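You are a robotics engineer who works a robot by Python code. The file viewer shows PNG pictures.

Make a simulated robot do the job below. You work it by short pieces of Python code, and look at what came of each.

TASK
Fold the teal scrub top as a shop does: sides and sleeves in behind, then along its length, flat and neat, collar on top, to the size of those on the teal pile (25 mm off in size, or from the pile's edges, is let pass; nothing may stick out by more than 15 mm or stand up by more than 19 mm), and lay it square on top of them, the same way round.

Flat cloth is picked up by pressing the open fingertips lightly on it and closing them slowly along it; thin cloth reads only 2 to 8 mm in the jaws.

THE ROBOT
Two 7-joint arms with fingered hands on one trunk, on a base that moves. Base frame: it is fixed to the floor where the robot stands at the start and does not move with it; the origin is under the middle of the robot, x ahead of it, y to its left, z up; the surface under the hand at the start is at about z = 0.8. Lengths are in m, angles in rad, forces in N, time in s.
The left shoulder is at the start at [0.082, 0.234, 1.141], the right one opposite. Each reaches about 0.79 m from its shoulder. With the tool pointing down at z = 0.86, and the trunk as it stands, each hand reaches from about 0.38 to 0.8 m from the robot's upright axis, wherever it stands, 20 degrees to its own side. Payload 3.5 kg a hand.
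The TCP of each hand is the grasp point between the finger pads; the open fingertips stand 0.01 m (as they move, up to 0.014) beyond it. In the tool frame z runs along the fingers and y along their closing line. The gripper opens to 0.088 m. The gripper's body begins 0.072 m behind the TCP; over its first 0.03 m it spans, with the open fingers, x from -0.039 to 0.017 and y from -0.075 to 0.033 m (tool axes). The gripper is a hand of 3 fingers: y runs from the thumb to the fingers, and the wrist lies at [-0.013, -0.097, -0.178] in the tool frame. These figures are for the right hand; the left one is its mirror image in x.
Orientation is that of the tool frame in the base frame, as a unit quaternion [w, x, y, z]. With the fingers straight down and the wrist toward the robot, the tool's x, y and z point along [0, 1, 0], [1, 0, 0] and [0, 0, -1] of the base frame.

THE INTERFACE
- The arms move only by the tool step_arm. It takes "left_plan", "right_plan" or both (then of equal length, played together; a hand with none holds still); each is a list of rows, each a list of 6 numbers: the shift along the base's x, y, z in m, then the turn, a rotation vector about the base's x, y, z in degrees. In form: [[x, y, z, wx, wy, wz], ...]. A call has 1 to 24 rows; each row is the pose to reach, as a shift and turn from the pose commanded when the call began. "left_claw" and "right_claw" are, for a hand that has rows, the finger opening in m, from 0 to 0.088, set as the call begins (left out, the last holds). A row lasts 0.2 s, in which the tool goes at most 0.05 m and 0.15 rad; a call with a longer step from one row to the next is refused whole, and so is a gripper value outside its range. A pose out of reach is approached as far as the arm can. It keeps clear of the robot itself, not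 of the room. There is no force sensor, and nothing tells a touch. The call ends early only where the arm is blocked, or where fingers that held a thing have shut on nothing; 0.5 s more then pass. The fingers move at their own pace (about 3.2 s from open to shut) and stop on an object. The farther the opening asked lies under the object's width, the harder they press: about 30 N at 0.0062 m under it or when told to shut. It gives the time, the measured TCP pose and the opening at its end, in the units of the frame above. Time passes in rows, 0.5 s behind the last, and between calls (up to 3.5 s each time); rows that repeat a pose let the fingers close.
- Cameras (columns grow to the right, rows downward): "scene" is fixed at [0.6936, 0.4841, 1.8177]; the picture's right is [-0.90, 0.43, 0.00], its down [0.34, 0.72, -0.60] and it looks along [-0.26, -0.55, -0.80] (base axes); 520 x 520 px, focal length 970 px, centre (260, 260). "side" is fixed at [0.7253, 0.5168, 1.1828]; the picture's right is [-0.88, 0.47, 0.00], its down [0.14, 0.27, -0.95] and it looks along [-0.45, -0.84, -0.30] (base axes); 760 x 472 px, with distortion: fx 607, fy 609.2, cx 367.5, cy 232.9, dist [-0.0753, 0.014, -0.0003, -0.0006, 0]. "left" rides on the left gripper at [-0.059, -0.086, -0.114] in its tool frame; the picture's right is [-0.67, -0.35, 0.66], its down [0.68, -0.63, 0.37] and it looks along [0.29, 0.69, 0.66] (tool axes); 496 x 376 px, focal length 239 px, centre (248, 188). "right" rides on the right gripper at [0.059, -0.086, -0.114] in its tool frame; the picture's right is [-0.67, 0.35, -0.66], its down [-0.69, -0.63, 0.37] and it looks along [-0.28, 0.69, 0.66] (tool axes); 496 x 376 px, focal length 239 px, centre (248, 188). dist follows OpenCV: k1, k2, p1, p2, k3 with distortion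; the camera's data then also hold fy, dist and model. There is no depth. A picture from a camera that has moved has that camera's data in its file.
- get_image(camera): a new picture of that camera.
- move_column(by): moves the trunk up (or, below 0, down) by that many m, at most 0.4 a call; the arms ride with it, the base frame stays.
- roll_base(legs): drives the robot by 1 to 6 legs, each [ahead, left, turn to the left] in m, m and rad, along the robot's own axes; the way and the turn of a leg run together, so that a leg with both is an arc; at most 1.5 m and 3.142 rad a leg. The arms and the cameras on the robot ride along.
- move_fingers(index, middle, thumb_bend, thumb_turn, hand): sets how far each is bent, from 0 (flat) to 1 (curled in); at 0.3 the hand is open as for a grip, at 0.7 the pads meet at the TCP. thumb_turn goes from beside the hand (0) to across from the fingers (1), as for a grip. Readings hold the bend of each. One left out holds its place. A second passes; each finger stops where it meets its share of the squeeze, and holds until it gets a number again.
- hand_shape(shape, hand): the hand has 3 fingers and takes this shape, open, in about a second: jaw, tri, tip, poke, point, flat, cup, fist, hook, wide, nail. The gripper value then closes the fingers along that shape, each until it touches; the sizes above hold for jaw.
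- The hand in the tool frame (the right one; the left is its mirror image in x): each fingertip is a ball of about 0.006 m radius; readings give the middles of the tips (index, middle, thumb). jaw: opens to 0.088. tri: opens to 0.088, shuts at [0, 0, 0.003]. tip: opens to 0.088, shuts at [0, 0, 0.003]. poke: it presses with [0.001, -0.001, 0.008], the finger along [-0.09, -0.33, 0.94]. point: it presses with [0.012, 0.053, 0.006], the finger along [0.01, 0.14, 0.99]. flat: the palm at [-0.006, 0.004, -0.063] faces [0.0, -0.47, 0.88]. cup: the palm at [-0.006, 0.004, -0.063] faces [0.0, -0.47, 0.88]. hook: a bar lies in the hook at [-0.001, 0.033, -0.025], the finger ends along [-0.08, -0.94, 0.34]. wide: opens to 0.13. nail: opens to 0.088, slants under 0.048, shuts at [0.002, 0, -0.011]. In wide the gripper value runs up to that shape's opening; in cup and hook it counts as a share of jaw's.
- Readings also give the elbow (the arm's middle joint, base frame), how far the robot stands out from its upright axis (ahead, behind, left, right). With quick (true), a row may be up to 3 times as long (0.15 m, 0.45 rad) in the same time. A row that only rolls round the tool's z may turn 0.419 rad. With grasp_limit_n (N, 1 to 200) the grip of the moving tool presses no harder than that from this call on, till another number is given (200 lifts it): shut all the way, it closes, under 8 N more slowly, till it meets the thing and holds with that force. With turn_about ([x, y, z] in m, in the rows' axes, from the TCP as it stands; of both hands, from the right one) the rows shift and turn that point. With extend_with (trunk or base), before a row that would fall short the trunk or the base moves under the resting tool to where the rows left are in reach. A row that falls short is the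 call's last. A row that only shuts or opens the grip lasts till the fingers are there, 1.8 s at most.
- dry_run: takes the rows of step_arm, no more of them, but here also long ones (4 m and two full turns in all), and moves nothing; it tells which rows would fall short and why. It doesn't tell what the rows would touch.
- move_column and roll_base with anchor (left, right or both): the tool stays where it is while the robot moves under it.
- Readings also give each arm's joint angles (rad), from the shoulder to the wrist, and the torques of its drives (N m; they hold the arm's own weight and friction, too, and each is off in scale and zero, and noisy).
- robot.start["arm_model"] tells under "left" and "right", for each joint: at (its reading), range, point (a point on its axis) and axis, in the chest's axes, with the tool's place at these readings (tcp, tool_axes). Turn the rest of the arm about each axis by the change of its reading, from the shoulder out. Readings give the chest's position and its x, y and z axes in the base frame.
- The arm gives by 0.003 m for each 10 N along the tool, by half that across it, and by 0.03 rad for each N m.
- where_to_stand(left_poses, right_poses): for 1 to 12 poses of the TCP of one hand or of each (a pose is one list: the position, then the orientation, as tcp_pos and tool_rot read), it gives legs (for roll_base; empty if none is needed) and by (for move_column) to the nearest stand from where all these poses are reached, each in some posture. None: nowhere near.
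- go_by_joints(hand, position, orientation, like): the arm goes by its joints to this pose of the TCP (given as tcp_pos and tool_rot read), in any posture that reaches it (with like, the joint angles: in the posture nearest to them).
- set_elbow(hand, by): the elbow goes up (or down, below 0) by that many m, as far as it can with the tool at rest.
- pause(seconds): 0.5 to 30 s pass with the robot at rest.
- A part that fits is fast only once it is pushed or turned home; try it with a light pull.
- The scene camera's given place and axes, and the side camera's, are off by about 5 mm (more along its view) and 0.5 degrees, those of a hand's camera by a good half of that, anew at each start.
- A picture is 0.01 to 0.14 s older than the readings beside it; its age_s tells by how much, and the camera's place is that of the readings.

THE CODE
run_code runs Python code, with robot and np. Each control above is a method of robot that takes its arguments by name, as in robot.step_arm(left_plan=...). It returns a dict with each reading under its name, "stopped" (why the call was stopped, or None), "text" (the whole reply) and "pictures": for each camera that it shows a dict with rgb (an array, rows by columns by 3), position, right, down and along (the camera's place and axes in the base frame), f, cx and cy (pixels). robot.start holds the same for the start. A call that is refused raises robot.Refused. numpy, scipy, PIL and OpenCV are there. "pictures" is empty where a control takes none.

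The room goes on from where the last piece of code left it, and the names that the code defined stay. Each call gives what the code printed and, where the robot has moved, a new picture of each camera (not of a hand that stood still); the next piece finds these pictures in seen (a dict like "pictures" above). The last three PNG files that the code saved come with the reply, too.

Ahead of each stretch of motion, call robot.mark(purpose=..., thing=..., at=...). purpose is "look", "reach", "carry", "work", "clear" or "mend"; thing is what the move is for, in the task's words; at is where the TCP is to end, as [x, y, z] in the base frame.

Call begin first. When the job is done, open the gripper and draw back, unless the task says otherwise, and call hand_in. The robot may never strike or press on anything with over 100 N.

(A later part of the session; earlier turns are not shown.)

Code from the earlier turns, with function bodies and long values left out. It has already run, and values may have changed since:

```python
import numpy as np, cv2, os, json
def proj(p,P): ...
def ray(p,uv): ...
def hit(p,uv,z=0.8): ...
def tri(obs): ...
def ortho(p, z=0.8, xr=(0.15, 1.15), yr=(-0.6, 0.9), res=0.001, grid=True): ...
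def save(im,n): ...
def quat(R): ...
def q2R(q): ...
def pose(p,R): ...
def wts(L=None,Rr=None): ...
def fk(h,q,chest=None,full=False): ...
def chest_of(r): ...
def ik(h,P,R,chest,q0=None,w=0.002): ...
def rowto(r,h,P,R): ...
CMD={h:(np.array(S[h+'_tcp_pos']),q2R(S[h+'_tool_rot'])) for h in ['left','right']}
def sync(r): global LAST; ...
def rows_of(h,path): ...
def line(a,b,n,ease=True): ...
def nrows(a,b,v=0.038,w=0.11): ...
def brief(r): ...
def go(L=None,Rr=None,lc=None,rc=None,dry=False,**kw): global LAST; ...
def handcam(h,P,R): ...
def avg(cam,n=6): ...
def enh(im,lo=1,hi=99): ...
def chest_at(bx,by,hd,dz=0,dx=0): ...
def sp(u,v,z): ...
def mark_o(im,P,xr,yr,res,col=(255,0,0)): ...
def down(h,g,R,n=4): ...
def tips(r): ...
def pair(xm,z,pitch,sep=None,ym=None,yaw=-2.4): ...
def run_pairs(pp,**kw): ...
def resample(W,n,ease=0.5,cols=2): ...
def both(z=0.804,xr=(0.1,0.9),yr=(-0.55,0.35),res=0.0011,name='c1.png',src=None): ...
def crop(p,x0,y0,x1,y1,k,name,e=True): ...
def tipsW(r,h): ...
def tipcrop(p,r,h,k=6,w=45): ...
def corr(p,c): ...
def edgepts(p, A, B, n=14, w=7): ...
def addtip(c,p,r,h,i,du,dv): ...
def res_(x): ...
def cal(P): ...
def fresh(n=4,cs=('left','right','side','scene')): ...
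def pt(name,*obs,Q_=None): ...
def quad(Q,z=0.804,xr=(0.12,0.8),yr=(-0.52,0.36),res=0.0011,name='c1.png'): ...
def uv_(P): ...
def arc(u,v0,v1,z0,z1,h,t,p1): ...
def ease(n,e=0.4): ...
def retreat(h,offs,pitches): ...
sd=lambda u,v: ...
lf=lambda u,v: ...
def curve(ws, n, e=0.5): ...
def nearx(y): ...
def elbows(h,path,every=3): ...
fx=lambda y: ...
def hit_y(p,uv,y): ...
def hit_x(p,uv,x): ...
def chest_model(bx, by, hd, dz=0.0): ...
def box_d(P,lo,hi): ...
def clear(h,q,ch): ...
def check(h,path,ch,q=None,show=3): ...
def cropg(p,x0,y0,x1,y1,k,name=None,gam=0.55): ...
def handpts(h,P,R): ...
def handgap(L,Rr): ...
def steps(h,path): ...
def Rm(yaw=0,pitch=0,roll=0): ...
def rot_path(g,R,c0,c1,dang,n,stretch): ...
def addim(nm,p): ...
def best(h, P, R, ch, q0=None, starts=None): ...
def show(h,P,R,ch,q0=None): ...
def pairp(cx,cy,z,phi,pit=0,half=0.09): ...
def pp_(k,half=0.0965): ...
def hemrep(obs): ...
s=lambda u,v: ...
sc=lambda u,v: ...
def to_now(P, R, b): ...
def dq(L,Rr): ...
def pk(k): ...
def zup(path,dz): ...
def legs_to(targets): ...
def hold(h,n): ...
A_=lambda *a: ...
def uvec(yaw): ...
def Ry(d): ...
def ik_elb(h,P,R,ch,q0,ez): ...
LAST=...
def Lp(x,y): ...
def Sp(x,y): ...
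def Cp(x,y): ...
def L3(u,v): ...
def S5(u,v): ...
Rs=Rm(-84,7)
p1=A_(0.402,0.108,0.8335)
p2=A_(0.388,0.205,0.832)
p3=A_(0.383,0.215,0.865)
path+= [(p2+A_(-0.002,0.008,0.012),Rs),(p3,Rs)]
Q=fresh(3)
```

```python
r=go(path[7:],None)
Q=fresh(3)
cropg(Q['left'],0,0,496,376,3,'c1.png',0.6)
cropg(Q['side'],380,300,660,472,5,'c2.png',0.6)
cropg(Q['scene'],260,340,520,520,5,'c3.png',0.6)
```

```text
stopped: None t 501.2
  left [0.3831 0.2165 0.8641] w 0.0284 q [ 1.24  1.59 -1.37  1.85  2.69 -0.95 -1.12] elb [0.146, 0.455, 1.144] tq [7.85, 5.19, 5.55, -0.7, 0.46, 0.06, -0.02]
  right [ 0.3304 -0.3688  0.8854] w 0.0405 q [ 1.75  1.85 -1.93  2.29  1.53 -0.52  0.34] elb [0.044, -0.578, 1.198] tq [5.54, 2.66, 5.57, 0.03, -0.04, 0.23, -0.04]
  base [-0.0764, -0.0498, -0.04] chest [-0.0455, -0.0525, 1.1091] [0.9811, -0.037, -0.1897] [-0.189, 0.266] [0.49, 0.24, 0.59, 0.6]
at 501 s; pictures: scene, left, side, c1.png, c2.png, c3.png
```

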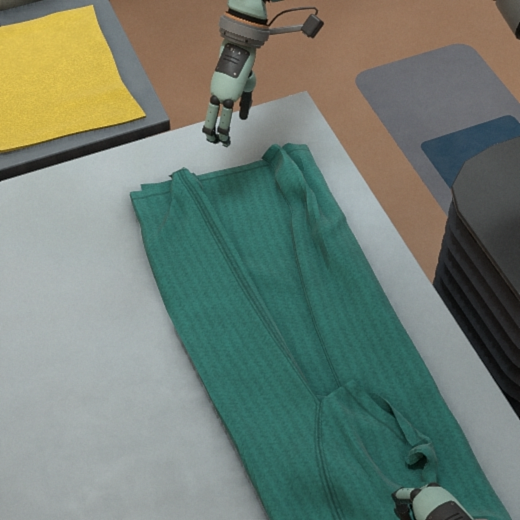

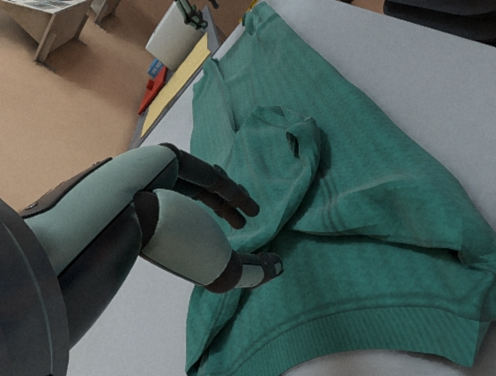

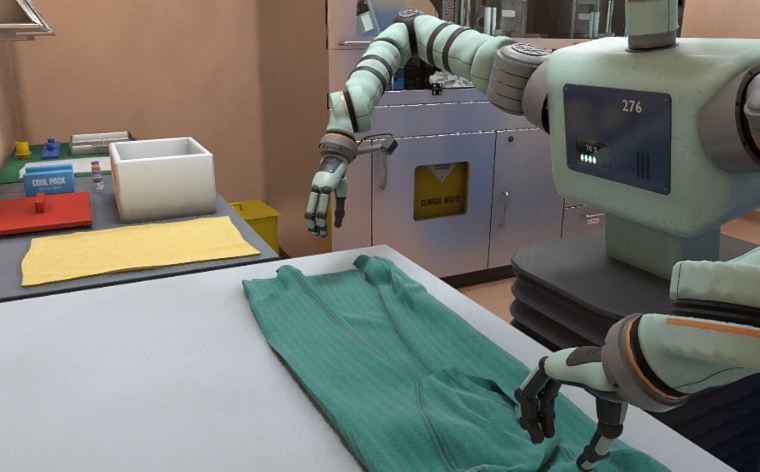

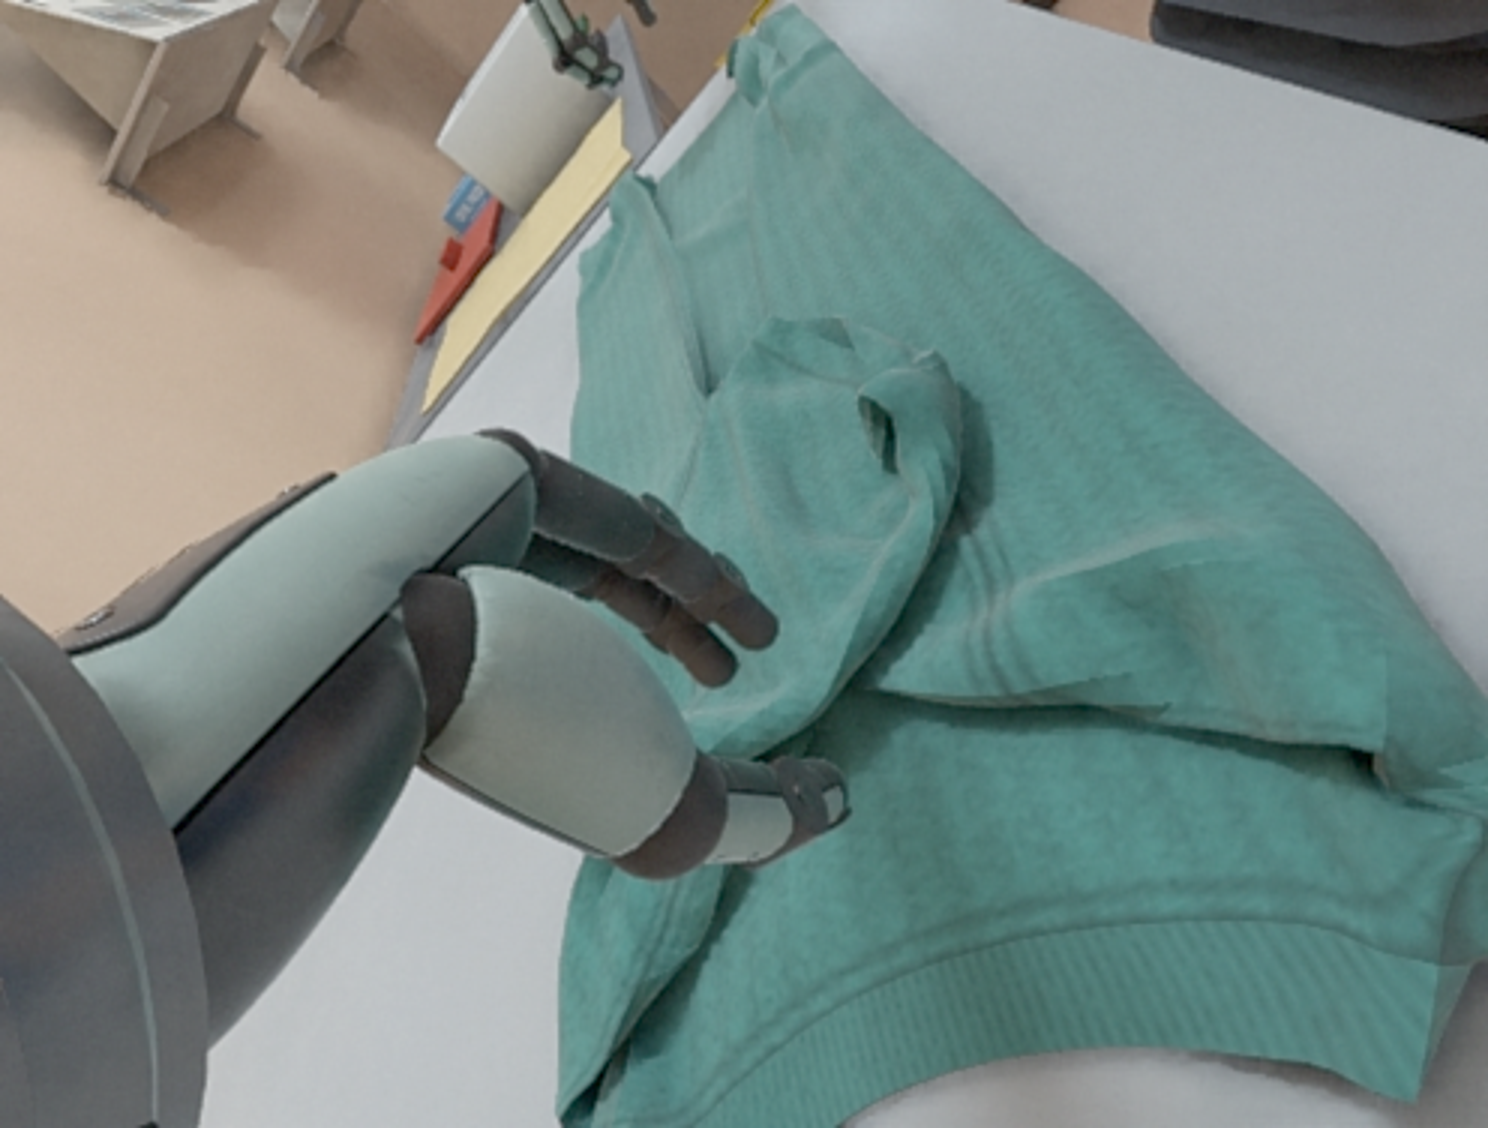

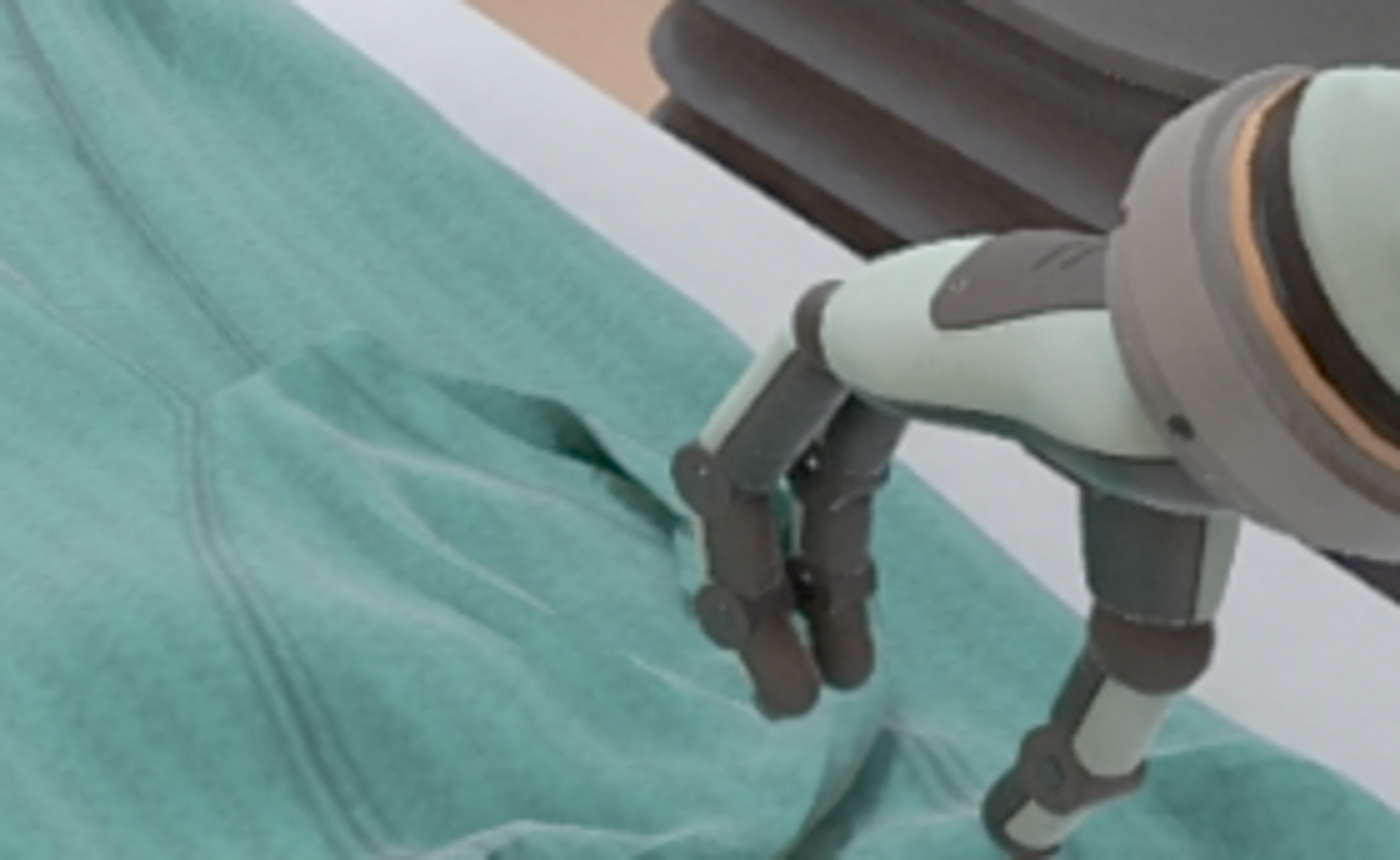

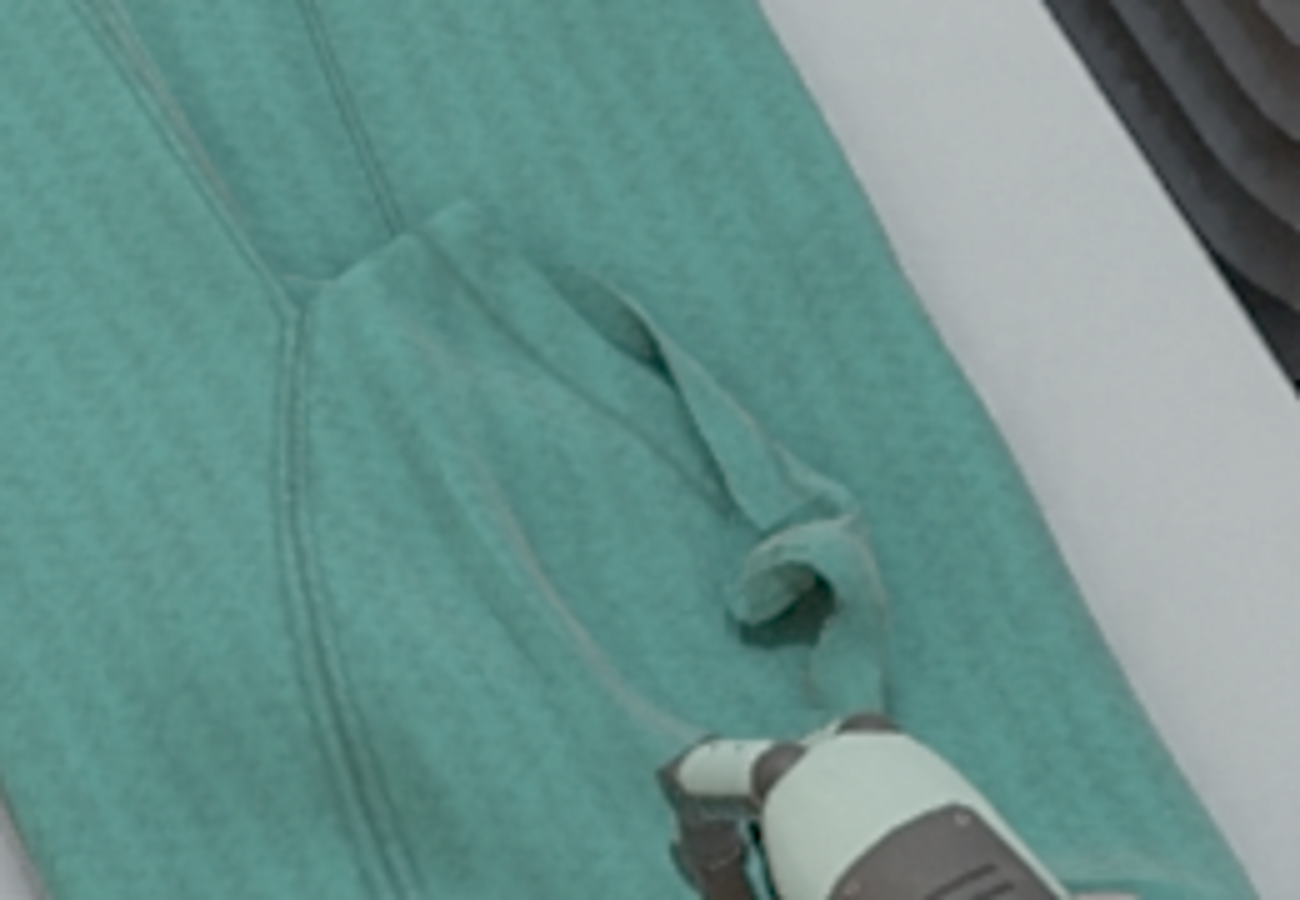

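```python
def C5(u,v): return ('scene',(260+u/5,340+v/5))
for nm,a,b in [('tip lip',(860,400),(735,605)),('tip top',(895,372),(800,530)),('outer knee',(935,352),(850,495)),('cuff fold',(850,345),(665,365)),('low corner',(772,320),(465,205)),('hole bottom',(893,470),(815,640))]:
    pt(nm,L3(*a),C5(*b))
quad(Q,0.822,(0.22,0.56),(-0.08,0.36),0.0006,'c1.png')
```

```text
tip lip [0.343  0.1275 0.8389] [0.0041 0.0041]
tip top [0.3261 0.1207 0.8371] [0.0018 0.0018]
outer knee [0.3121 0.1173 0.8318] [0.0042 0.0042]
cuff fold [0.3312 0.0696 0.8253] [0.0048 0.0048]
low corner [0.3519 0.0138 0.8265] [0.0038 0.0038]
hole bottom [0.3396 0.147  0.8354] [0.006 0.006]
at 501 s; pictures: c1.png
```

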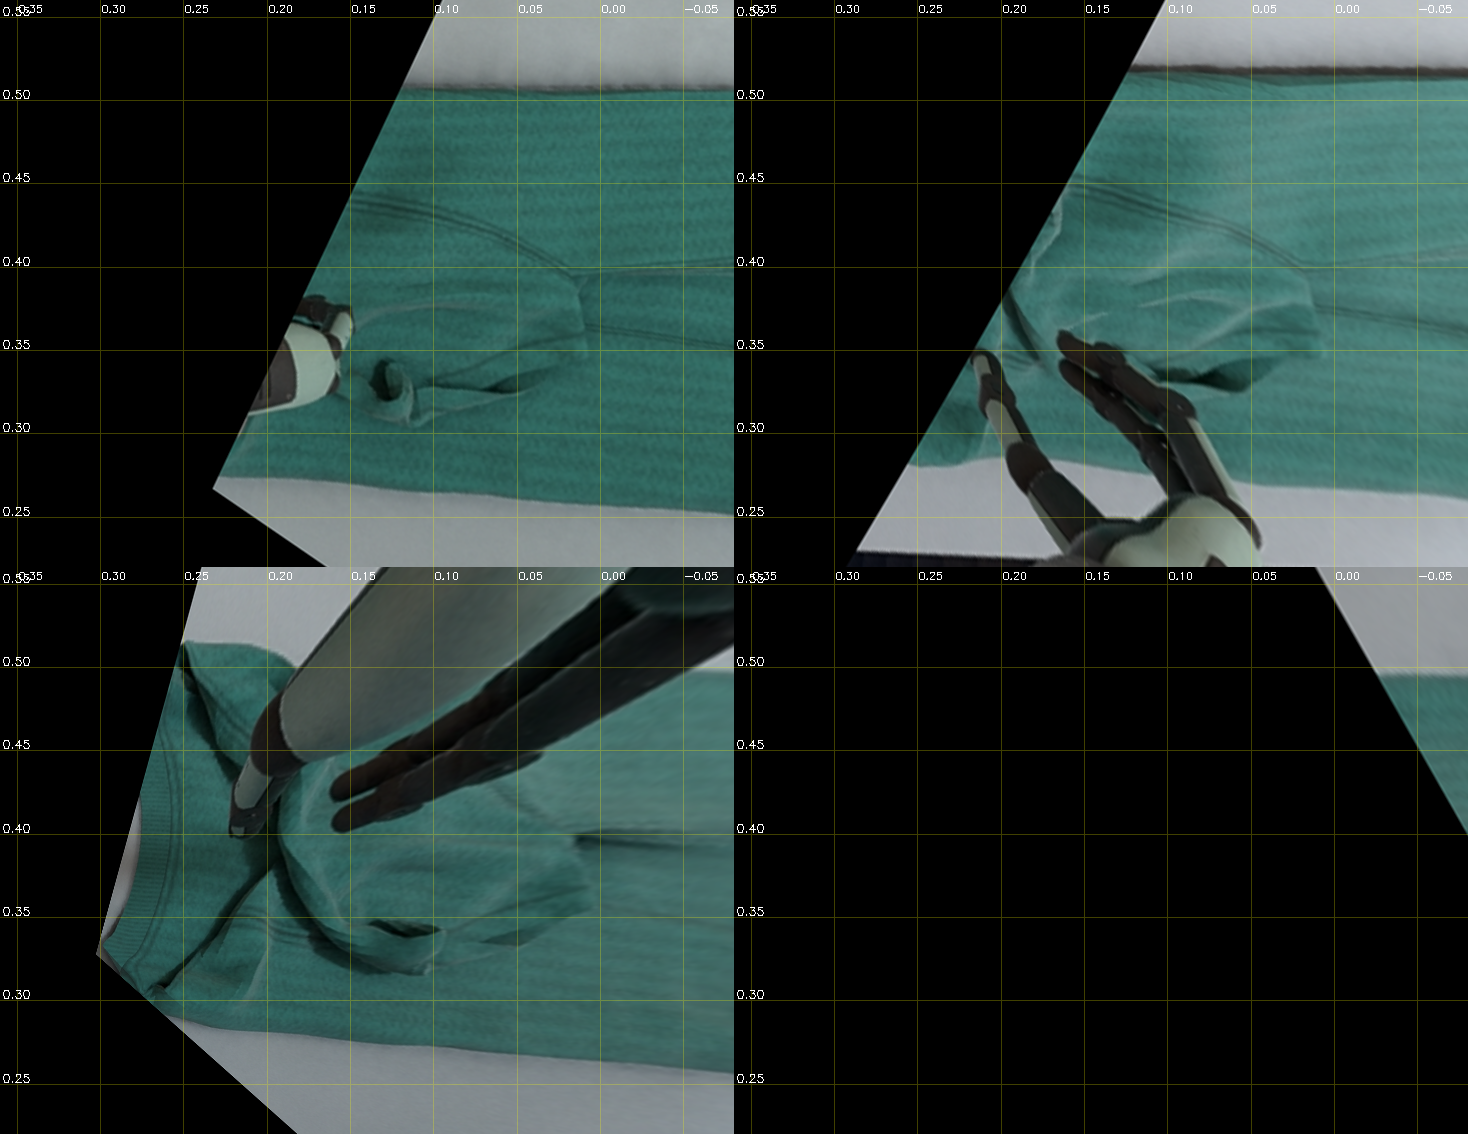

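```python
Ra=Rm(-80,2); Rb=Rm(-76,0)
ws=[CMD['left'],(A_(0.385,0.16,0.866),Ra),(A_(0.382,0.122,0.852),Rb),(A_(0.372,0.119,0.8345),Rb)]
p_in=curve(ws,7,0.3)
st=[(A_(0.360,0.121,0.8335),Rb),(A_(0.347,0.123,0.8335),Rb),(A_(0.334,0.125,0.8345),Rb),(A_(0.321,0.127,0.835),Rb),(A_(0.308,0.129,0.8335),Rb),(A_(0.295,0.131,0.831),Rb),(A_(0.283,0.133,0.829),Rb)]
path=p_in+st
print(dq(path,None)); print(steps('left',path))
check('left',path,chest_of(LAST),show=3)
```

```text
every row is in reach
left 14 max step 0.021 0.037
True
   left [0.38 0.2  0.87] err 0.0 0.0 elb [0.15 0.45 1.14] clr [0.09 0.11 0.27 0.16] q [ 1.3  1.6 -1.4  1.9  2.6 -0.9 -1. ]
   left [0.38 0.15 0.86] err 0.0 0.0 elb [0.19 0.43 1.15] clr [0.1  0.11 0.29 0.16] q [ 1.4  1.5 -1.5  2.   2.3 -0.8 -0.6]
   left [0.37 0.12 0.83] err 0.0 0.0 elb [0.2  0.42 1.14] clr [0.1  0.08 0.3  0.15] q [ 1.4  1.4 -1.6  2.   2.  -0.6 -0.4]
   left [0.33 0.12 0.83] err 0.0 0.0 elb [0.18 0.44 1.15] clr [0.1  0.08 0.28 0.16] q [ 1.4  1.5 -1.6  2.2  1.8 -0.6 -0.3]
   left [0.3  0.13 0.83] err 0.0 0.0 elb [0.16 0.45 1.15] clr [0.09 0.08 0.27 0.16] q [ 1.4  1.5 -1.7  2.3  1.7 -0.5 -0.2]
   left [0.28 0.13 0.83] err 0.0 0.0 elb [0.16 0.45 1.15] clr [0.09 0.08 0.27 0.16] q [ 1.4  1.6 -1.7  2.4  1.6 -0.5 -0.1]
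left worst clear (cab,tab,wall,body) [0.09 0.08 0.27 0.15] maxerr 0.0
at 501 s; pictures: scene, side
```

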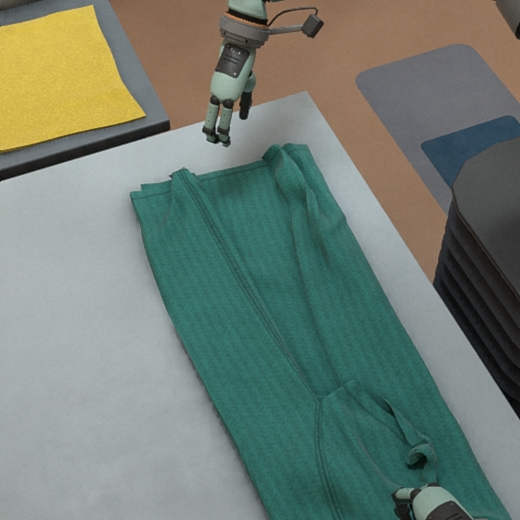

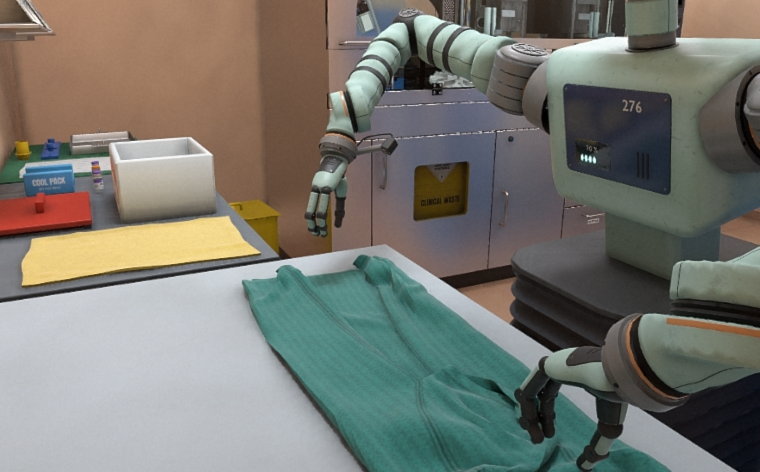

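```python
robot.mark(purpose='work',thing='far sleeve of the scrub top (open its curled tip)',at=[0.283,0.133,0.829])
r=go(path[:12],None,lc=0.014)
Q=fresh(3)
cropg(Q['left'],130,0,496,376,3,'c1.png',0.6)
cropg(Q['side'],380,300,660,472,5,'c2.png',0.6)
cropg(Q['scene'],260,340,520,520,5,'c3.png',0.6)
```

```text
stopped: None t 504.1
  left [0.308  0.1306 0.8327] w 0.015 q [ 1.41  1.53 -1.64  2.29  1.74 -0.54 -0.23] elb [0.165, 0.444, 1.15] tq [7.63, 3.34, 4.58, 0.38, 0.28, 0.13, -0.04]
  right [ 0.3298 -0.3689  0.8855] w 0.0405 q [ 1.75  1.85 -1.93  2.29  1.54 -0.52  0.34] elb [0.044, -0.578, 1.198] tq [5.36, 1.64, 5.59, -0.45, -0.03, 0.24, -0.03]
  base [-0.0764, -0.0498, -0.04] chest [-0.0461, -0.0527, 1.1087] [0.9812, -0.037, -0.1896] [-0.189, 0.266] [0.47, 0.24, 0.58, 0.6]
at 504 s; pictures: scene, left, side, c1.png, c2.png, c3.png
```

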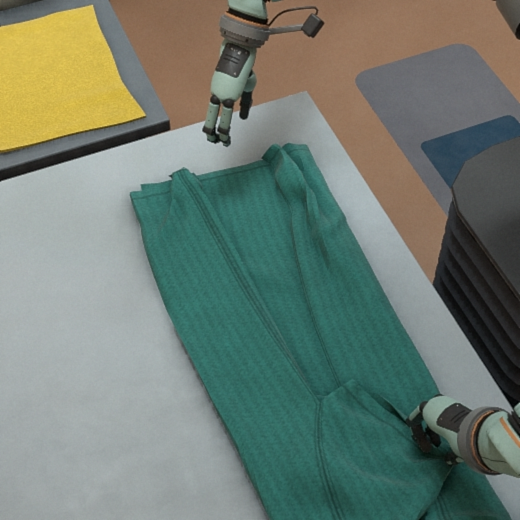

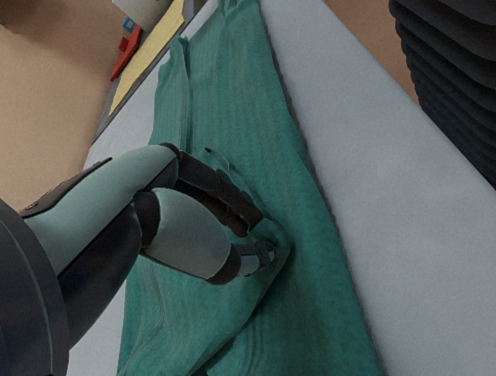

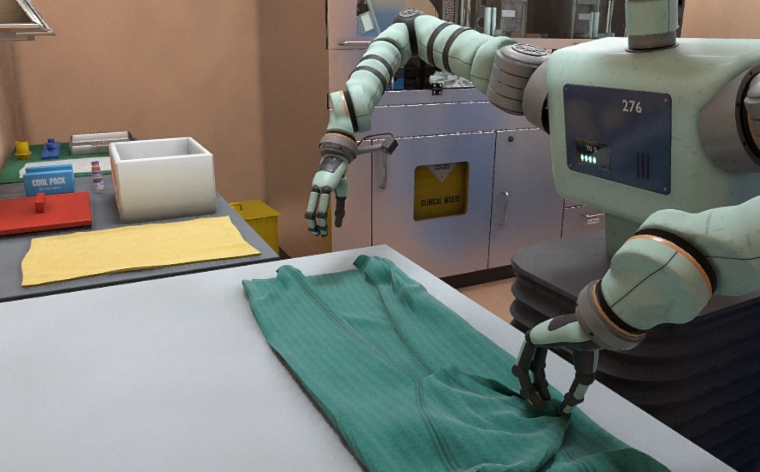

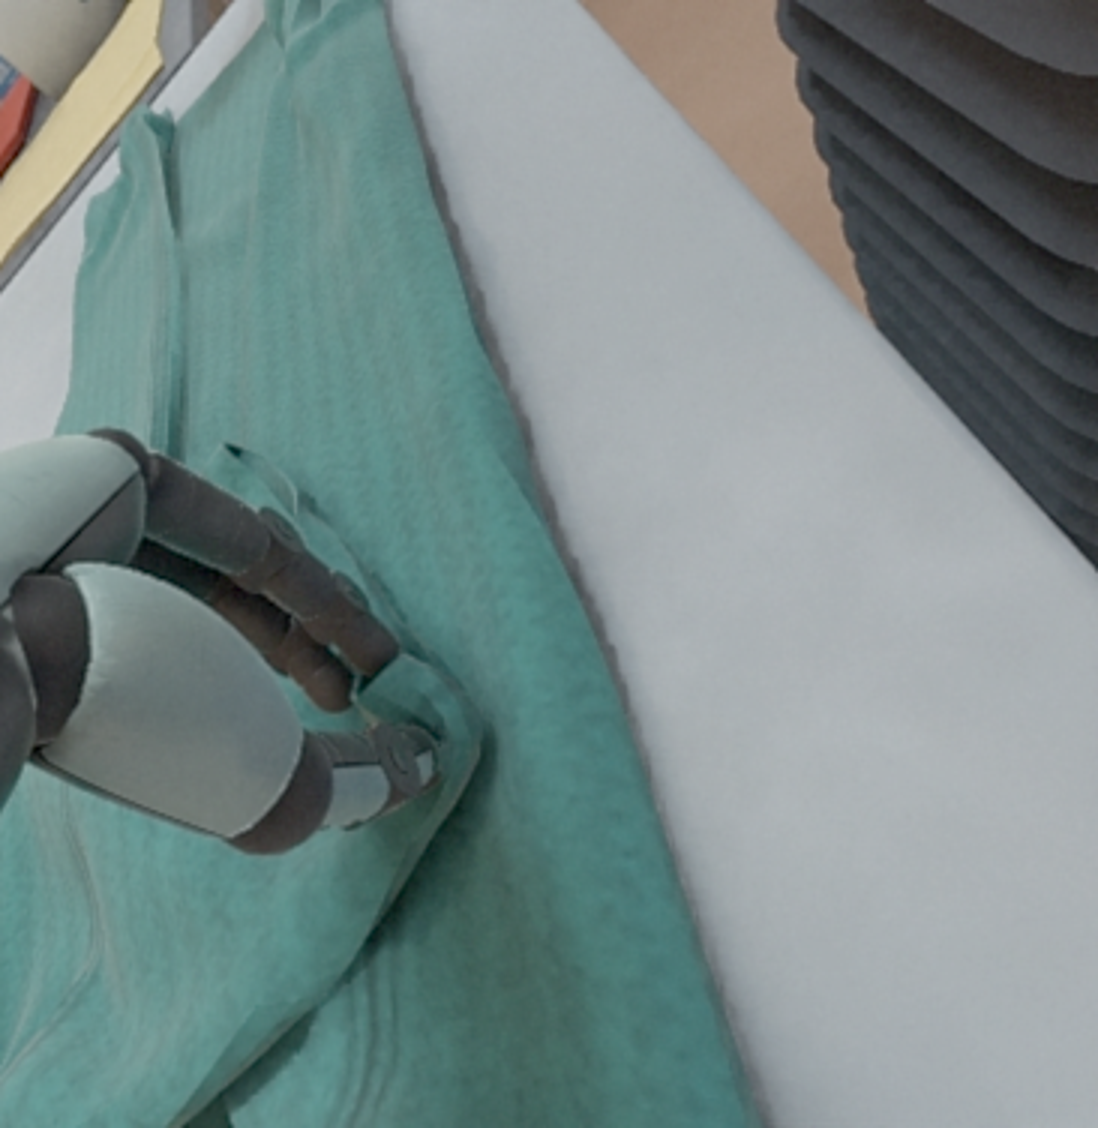

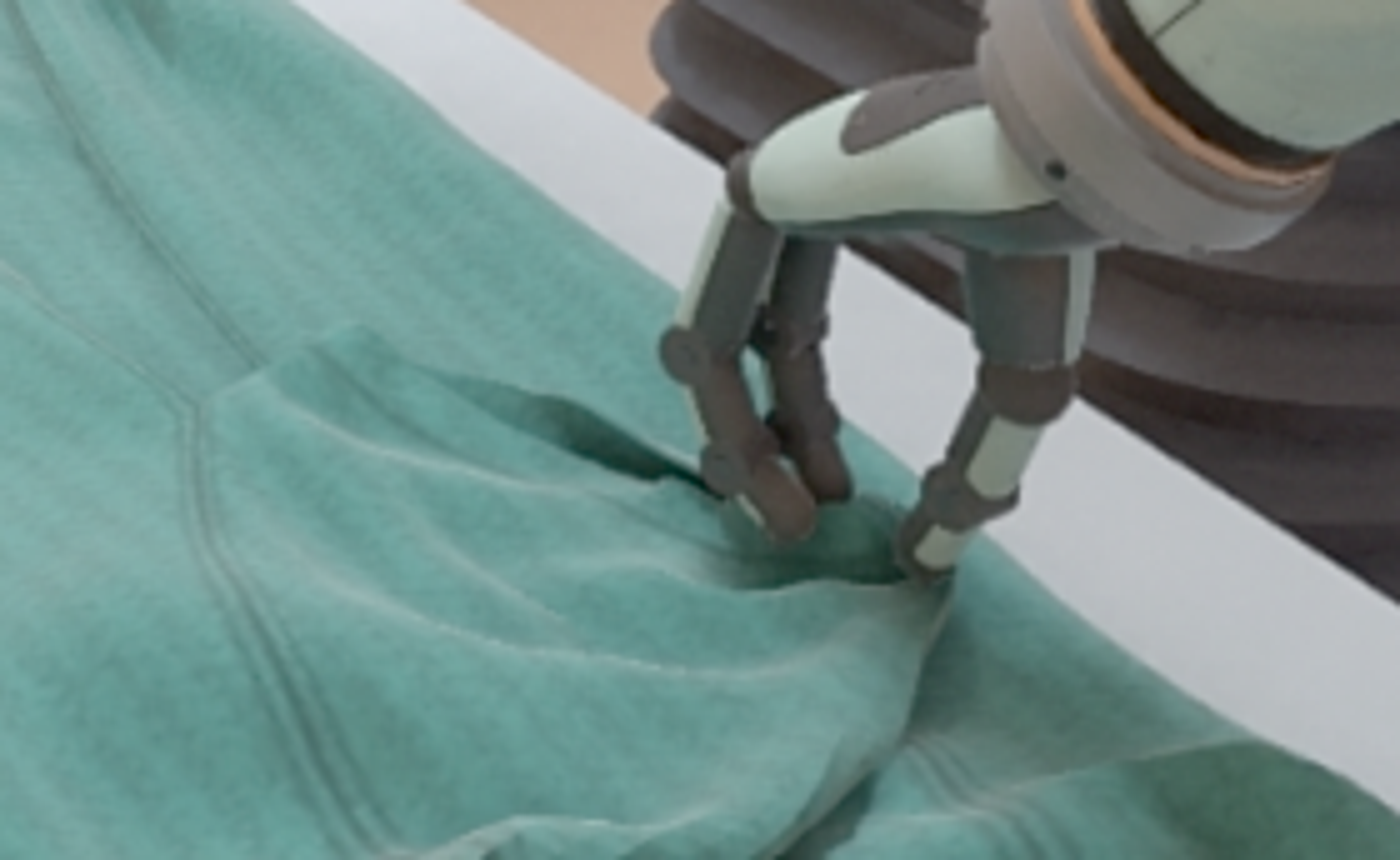

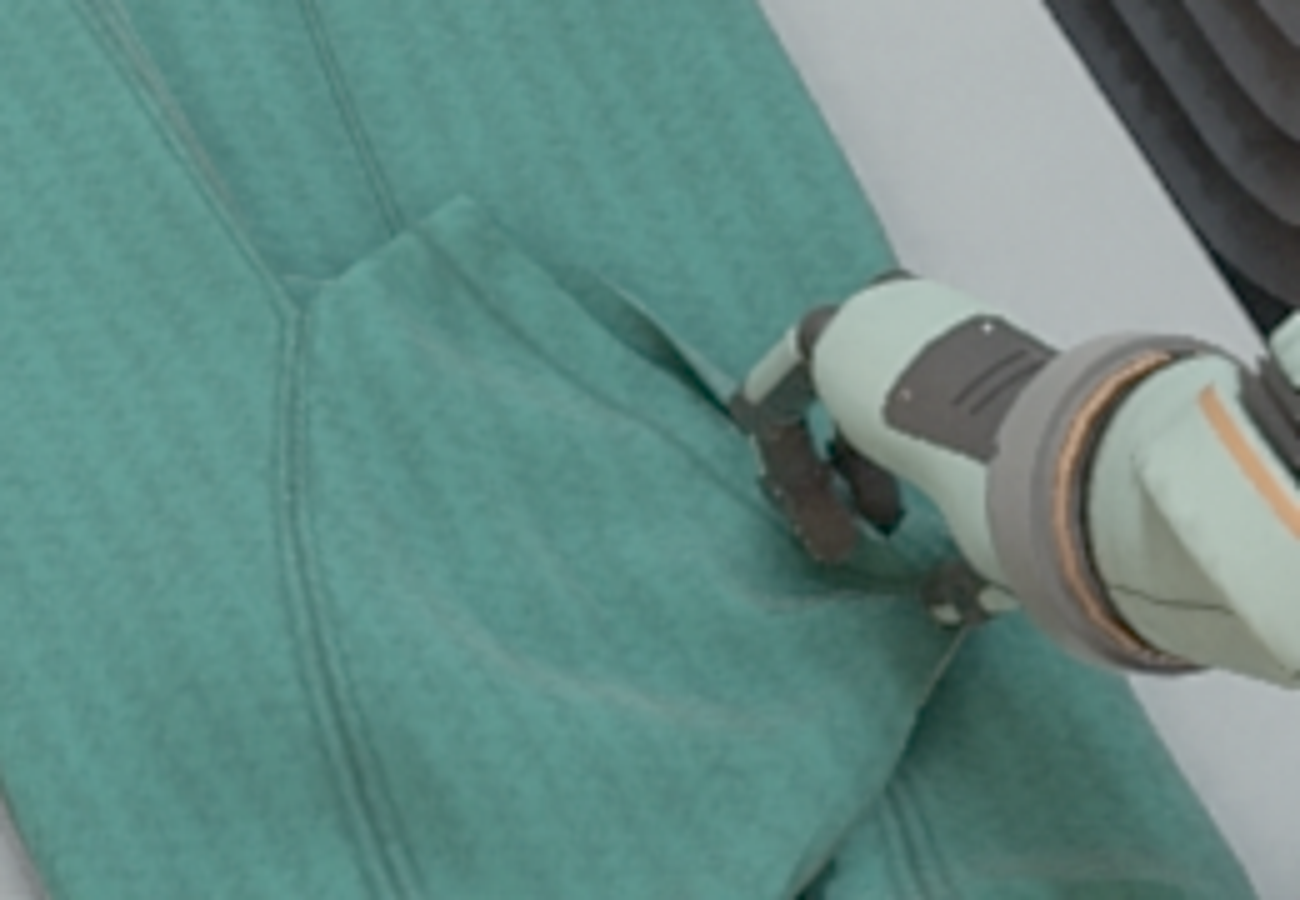

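```python
pp=[(A_(0.296,0.131,0.832),Rb),(A_(0.284,0.133,0.8305),Rb),(A_(0.272,0.135,0.8295),Rb),(A_(0.262,0.138,0.833),Rb),(A_(0.258,0.143,0.85),Rb),(A_(0.265,0.155,0.875),Rm(-72,0)),(A_(0.285,0.175,0.895),Rm(-66,0))]
print(dq(pp,None)); check('left',pp,chest_of(LAST),show=3)
r=go(pp,None)
Q=fresh(3)
cropg(Q['left'],130,0,496,376,3,'c1.png',0.6)
cropg(Q['side'],380,300,660,472,5,'c2.png',0.6)
cropg(Q['scene'],260,340,520,520,5,'c3.png',0.6)
```

```text
every row is in reach
   left [0.3  0.13 0.83] err 0.0 0.0 elb [0.16 0.45 1.15] clr [0.09 0.08 0.27 0.16] q [ 1.4  1.5 -1.6  2.3  1.7 -0.5 -0.2]
   left [0.26 0.14 0.83] err 0.0 0.0 elb [0.14 0.46 1.16] clr [0.09 0.08 0.26 0.17] q [ 1.4  1.6 -1.7  2.4  1.5 -0.5 -0.1]
   left [0.28 0.18 0.9 ] err 0.0 0.0 elb [0.09 0.47 1.19] clr [0.1  0.14 0.25 0.17] q [ 1.5  1.8 -1.6  2.4  1.9 -0.6 -0.2]
left worst clear (cab,tab,wall,body) [0.09 0.08 0.25 0.16] maxerr 0.0
stopped: None t 506.0
  left [0.2849 0.1767 0.894 ] w 0.0152 q [ 1.46  1.86 -1.57  2.45  1.91 -0.61 -0.21] elb [0.081, 0.466, 1.193] tq [4.34, 2.74, 4.1, 0.14, 0.17, 0.19, 0.05]
  right [ 0.3301 -0.3688  0.8853] w 0.0405 q [ 1.75  1.85 -1.93  2.29  1.54 -0.52  0.34] elb [0.044, -0.578, 1.198] tq [5.83, 2.67, 5.68, 0.07, -0.02, 0.19, -0.02]
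  base [-0.0764, -0.0498, -0.04] chest [-0.046, -0.0527, 1.1086] [0.9812, -0.037, -0.1897] [-0.189, 0.266] [0.47, 0.24, 0.6, 0.6]
at 506 s; pictures: scene, left, side, c1.png, c2.png, c3.png
```

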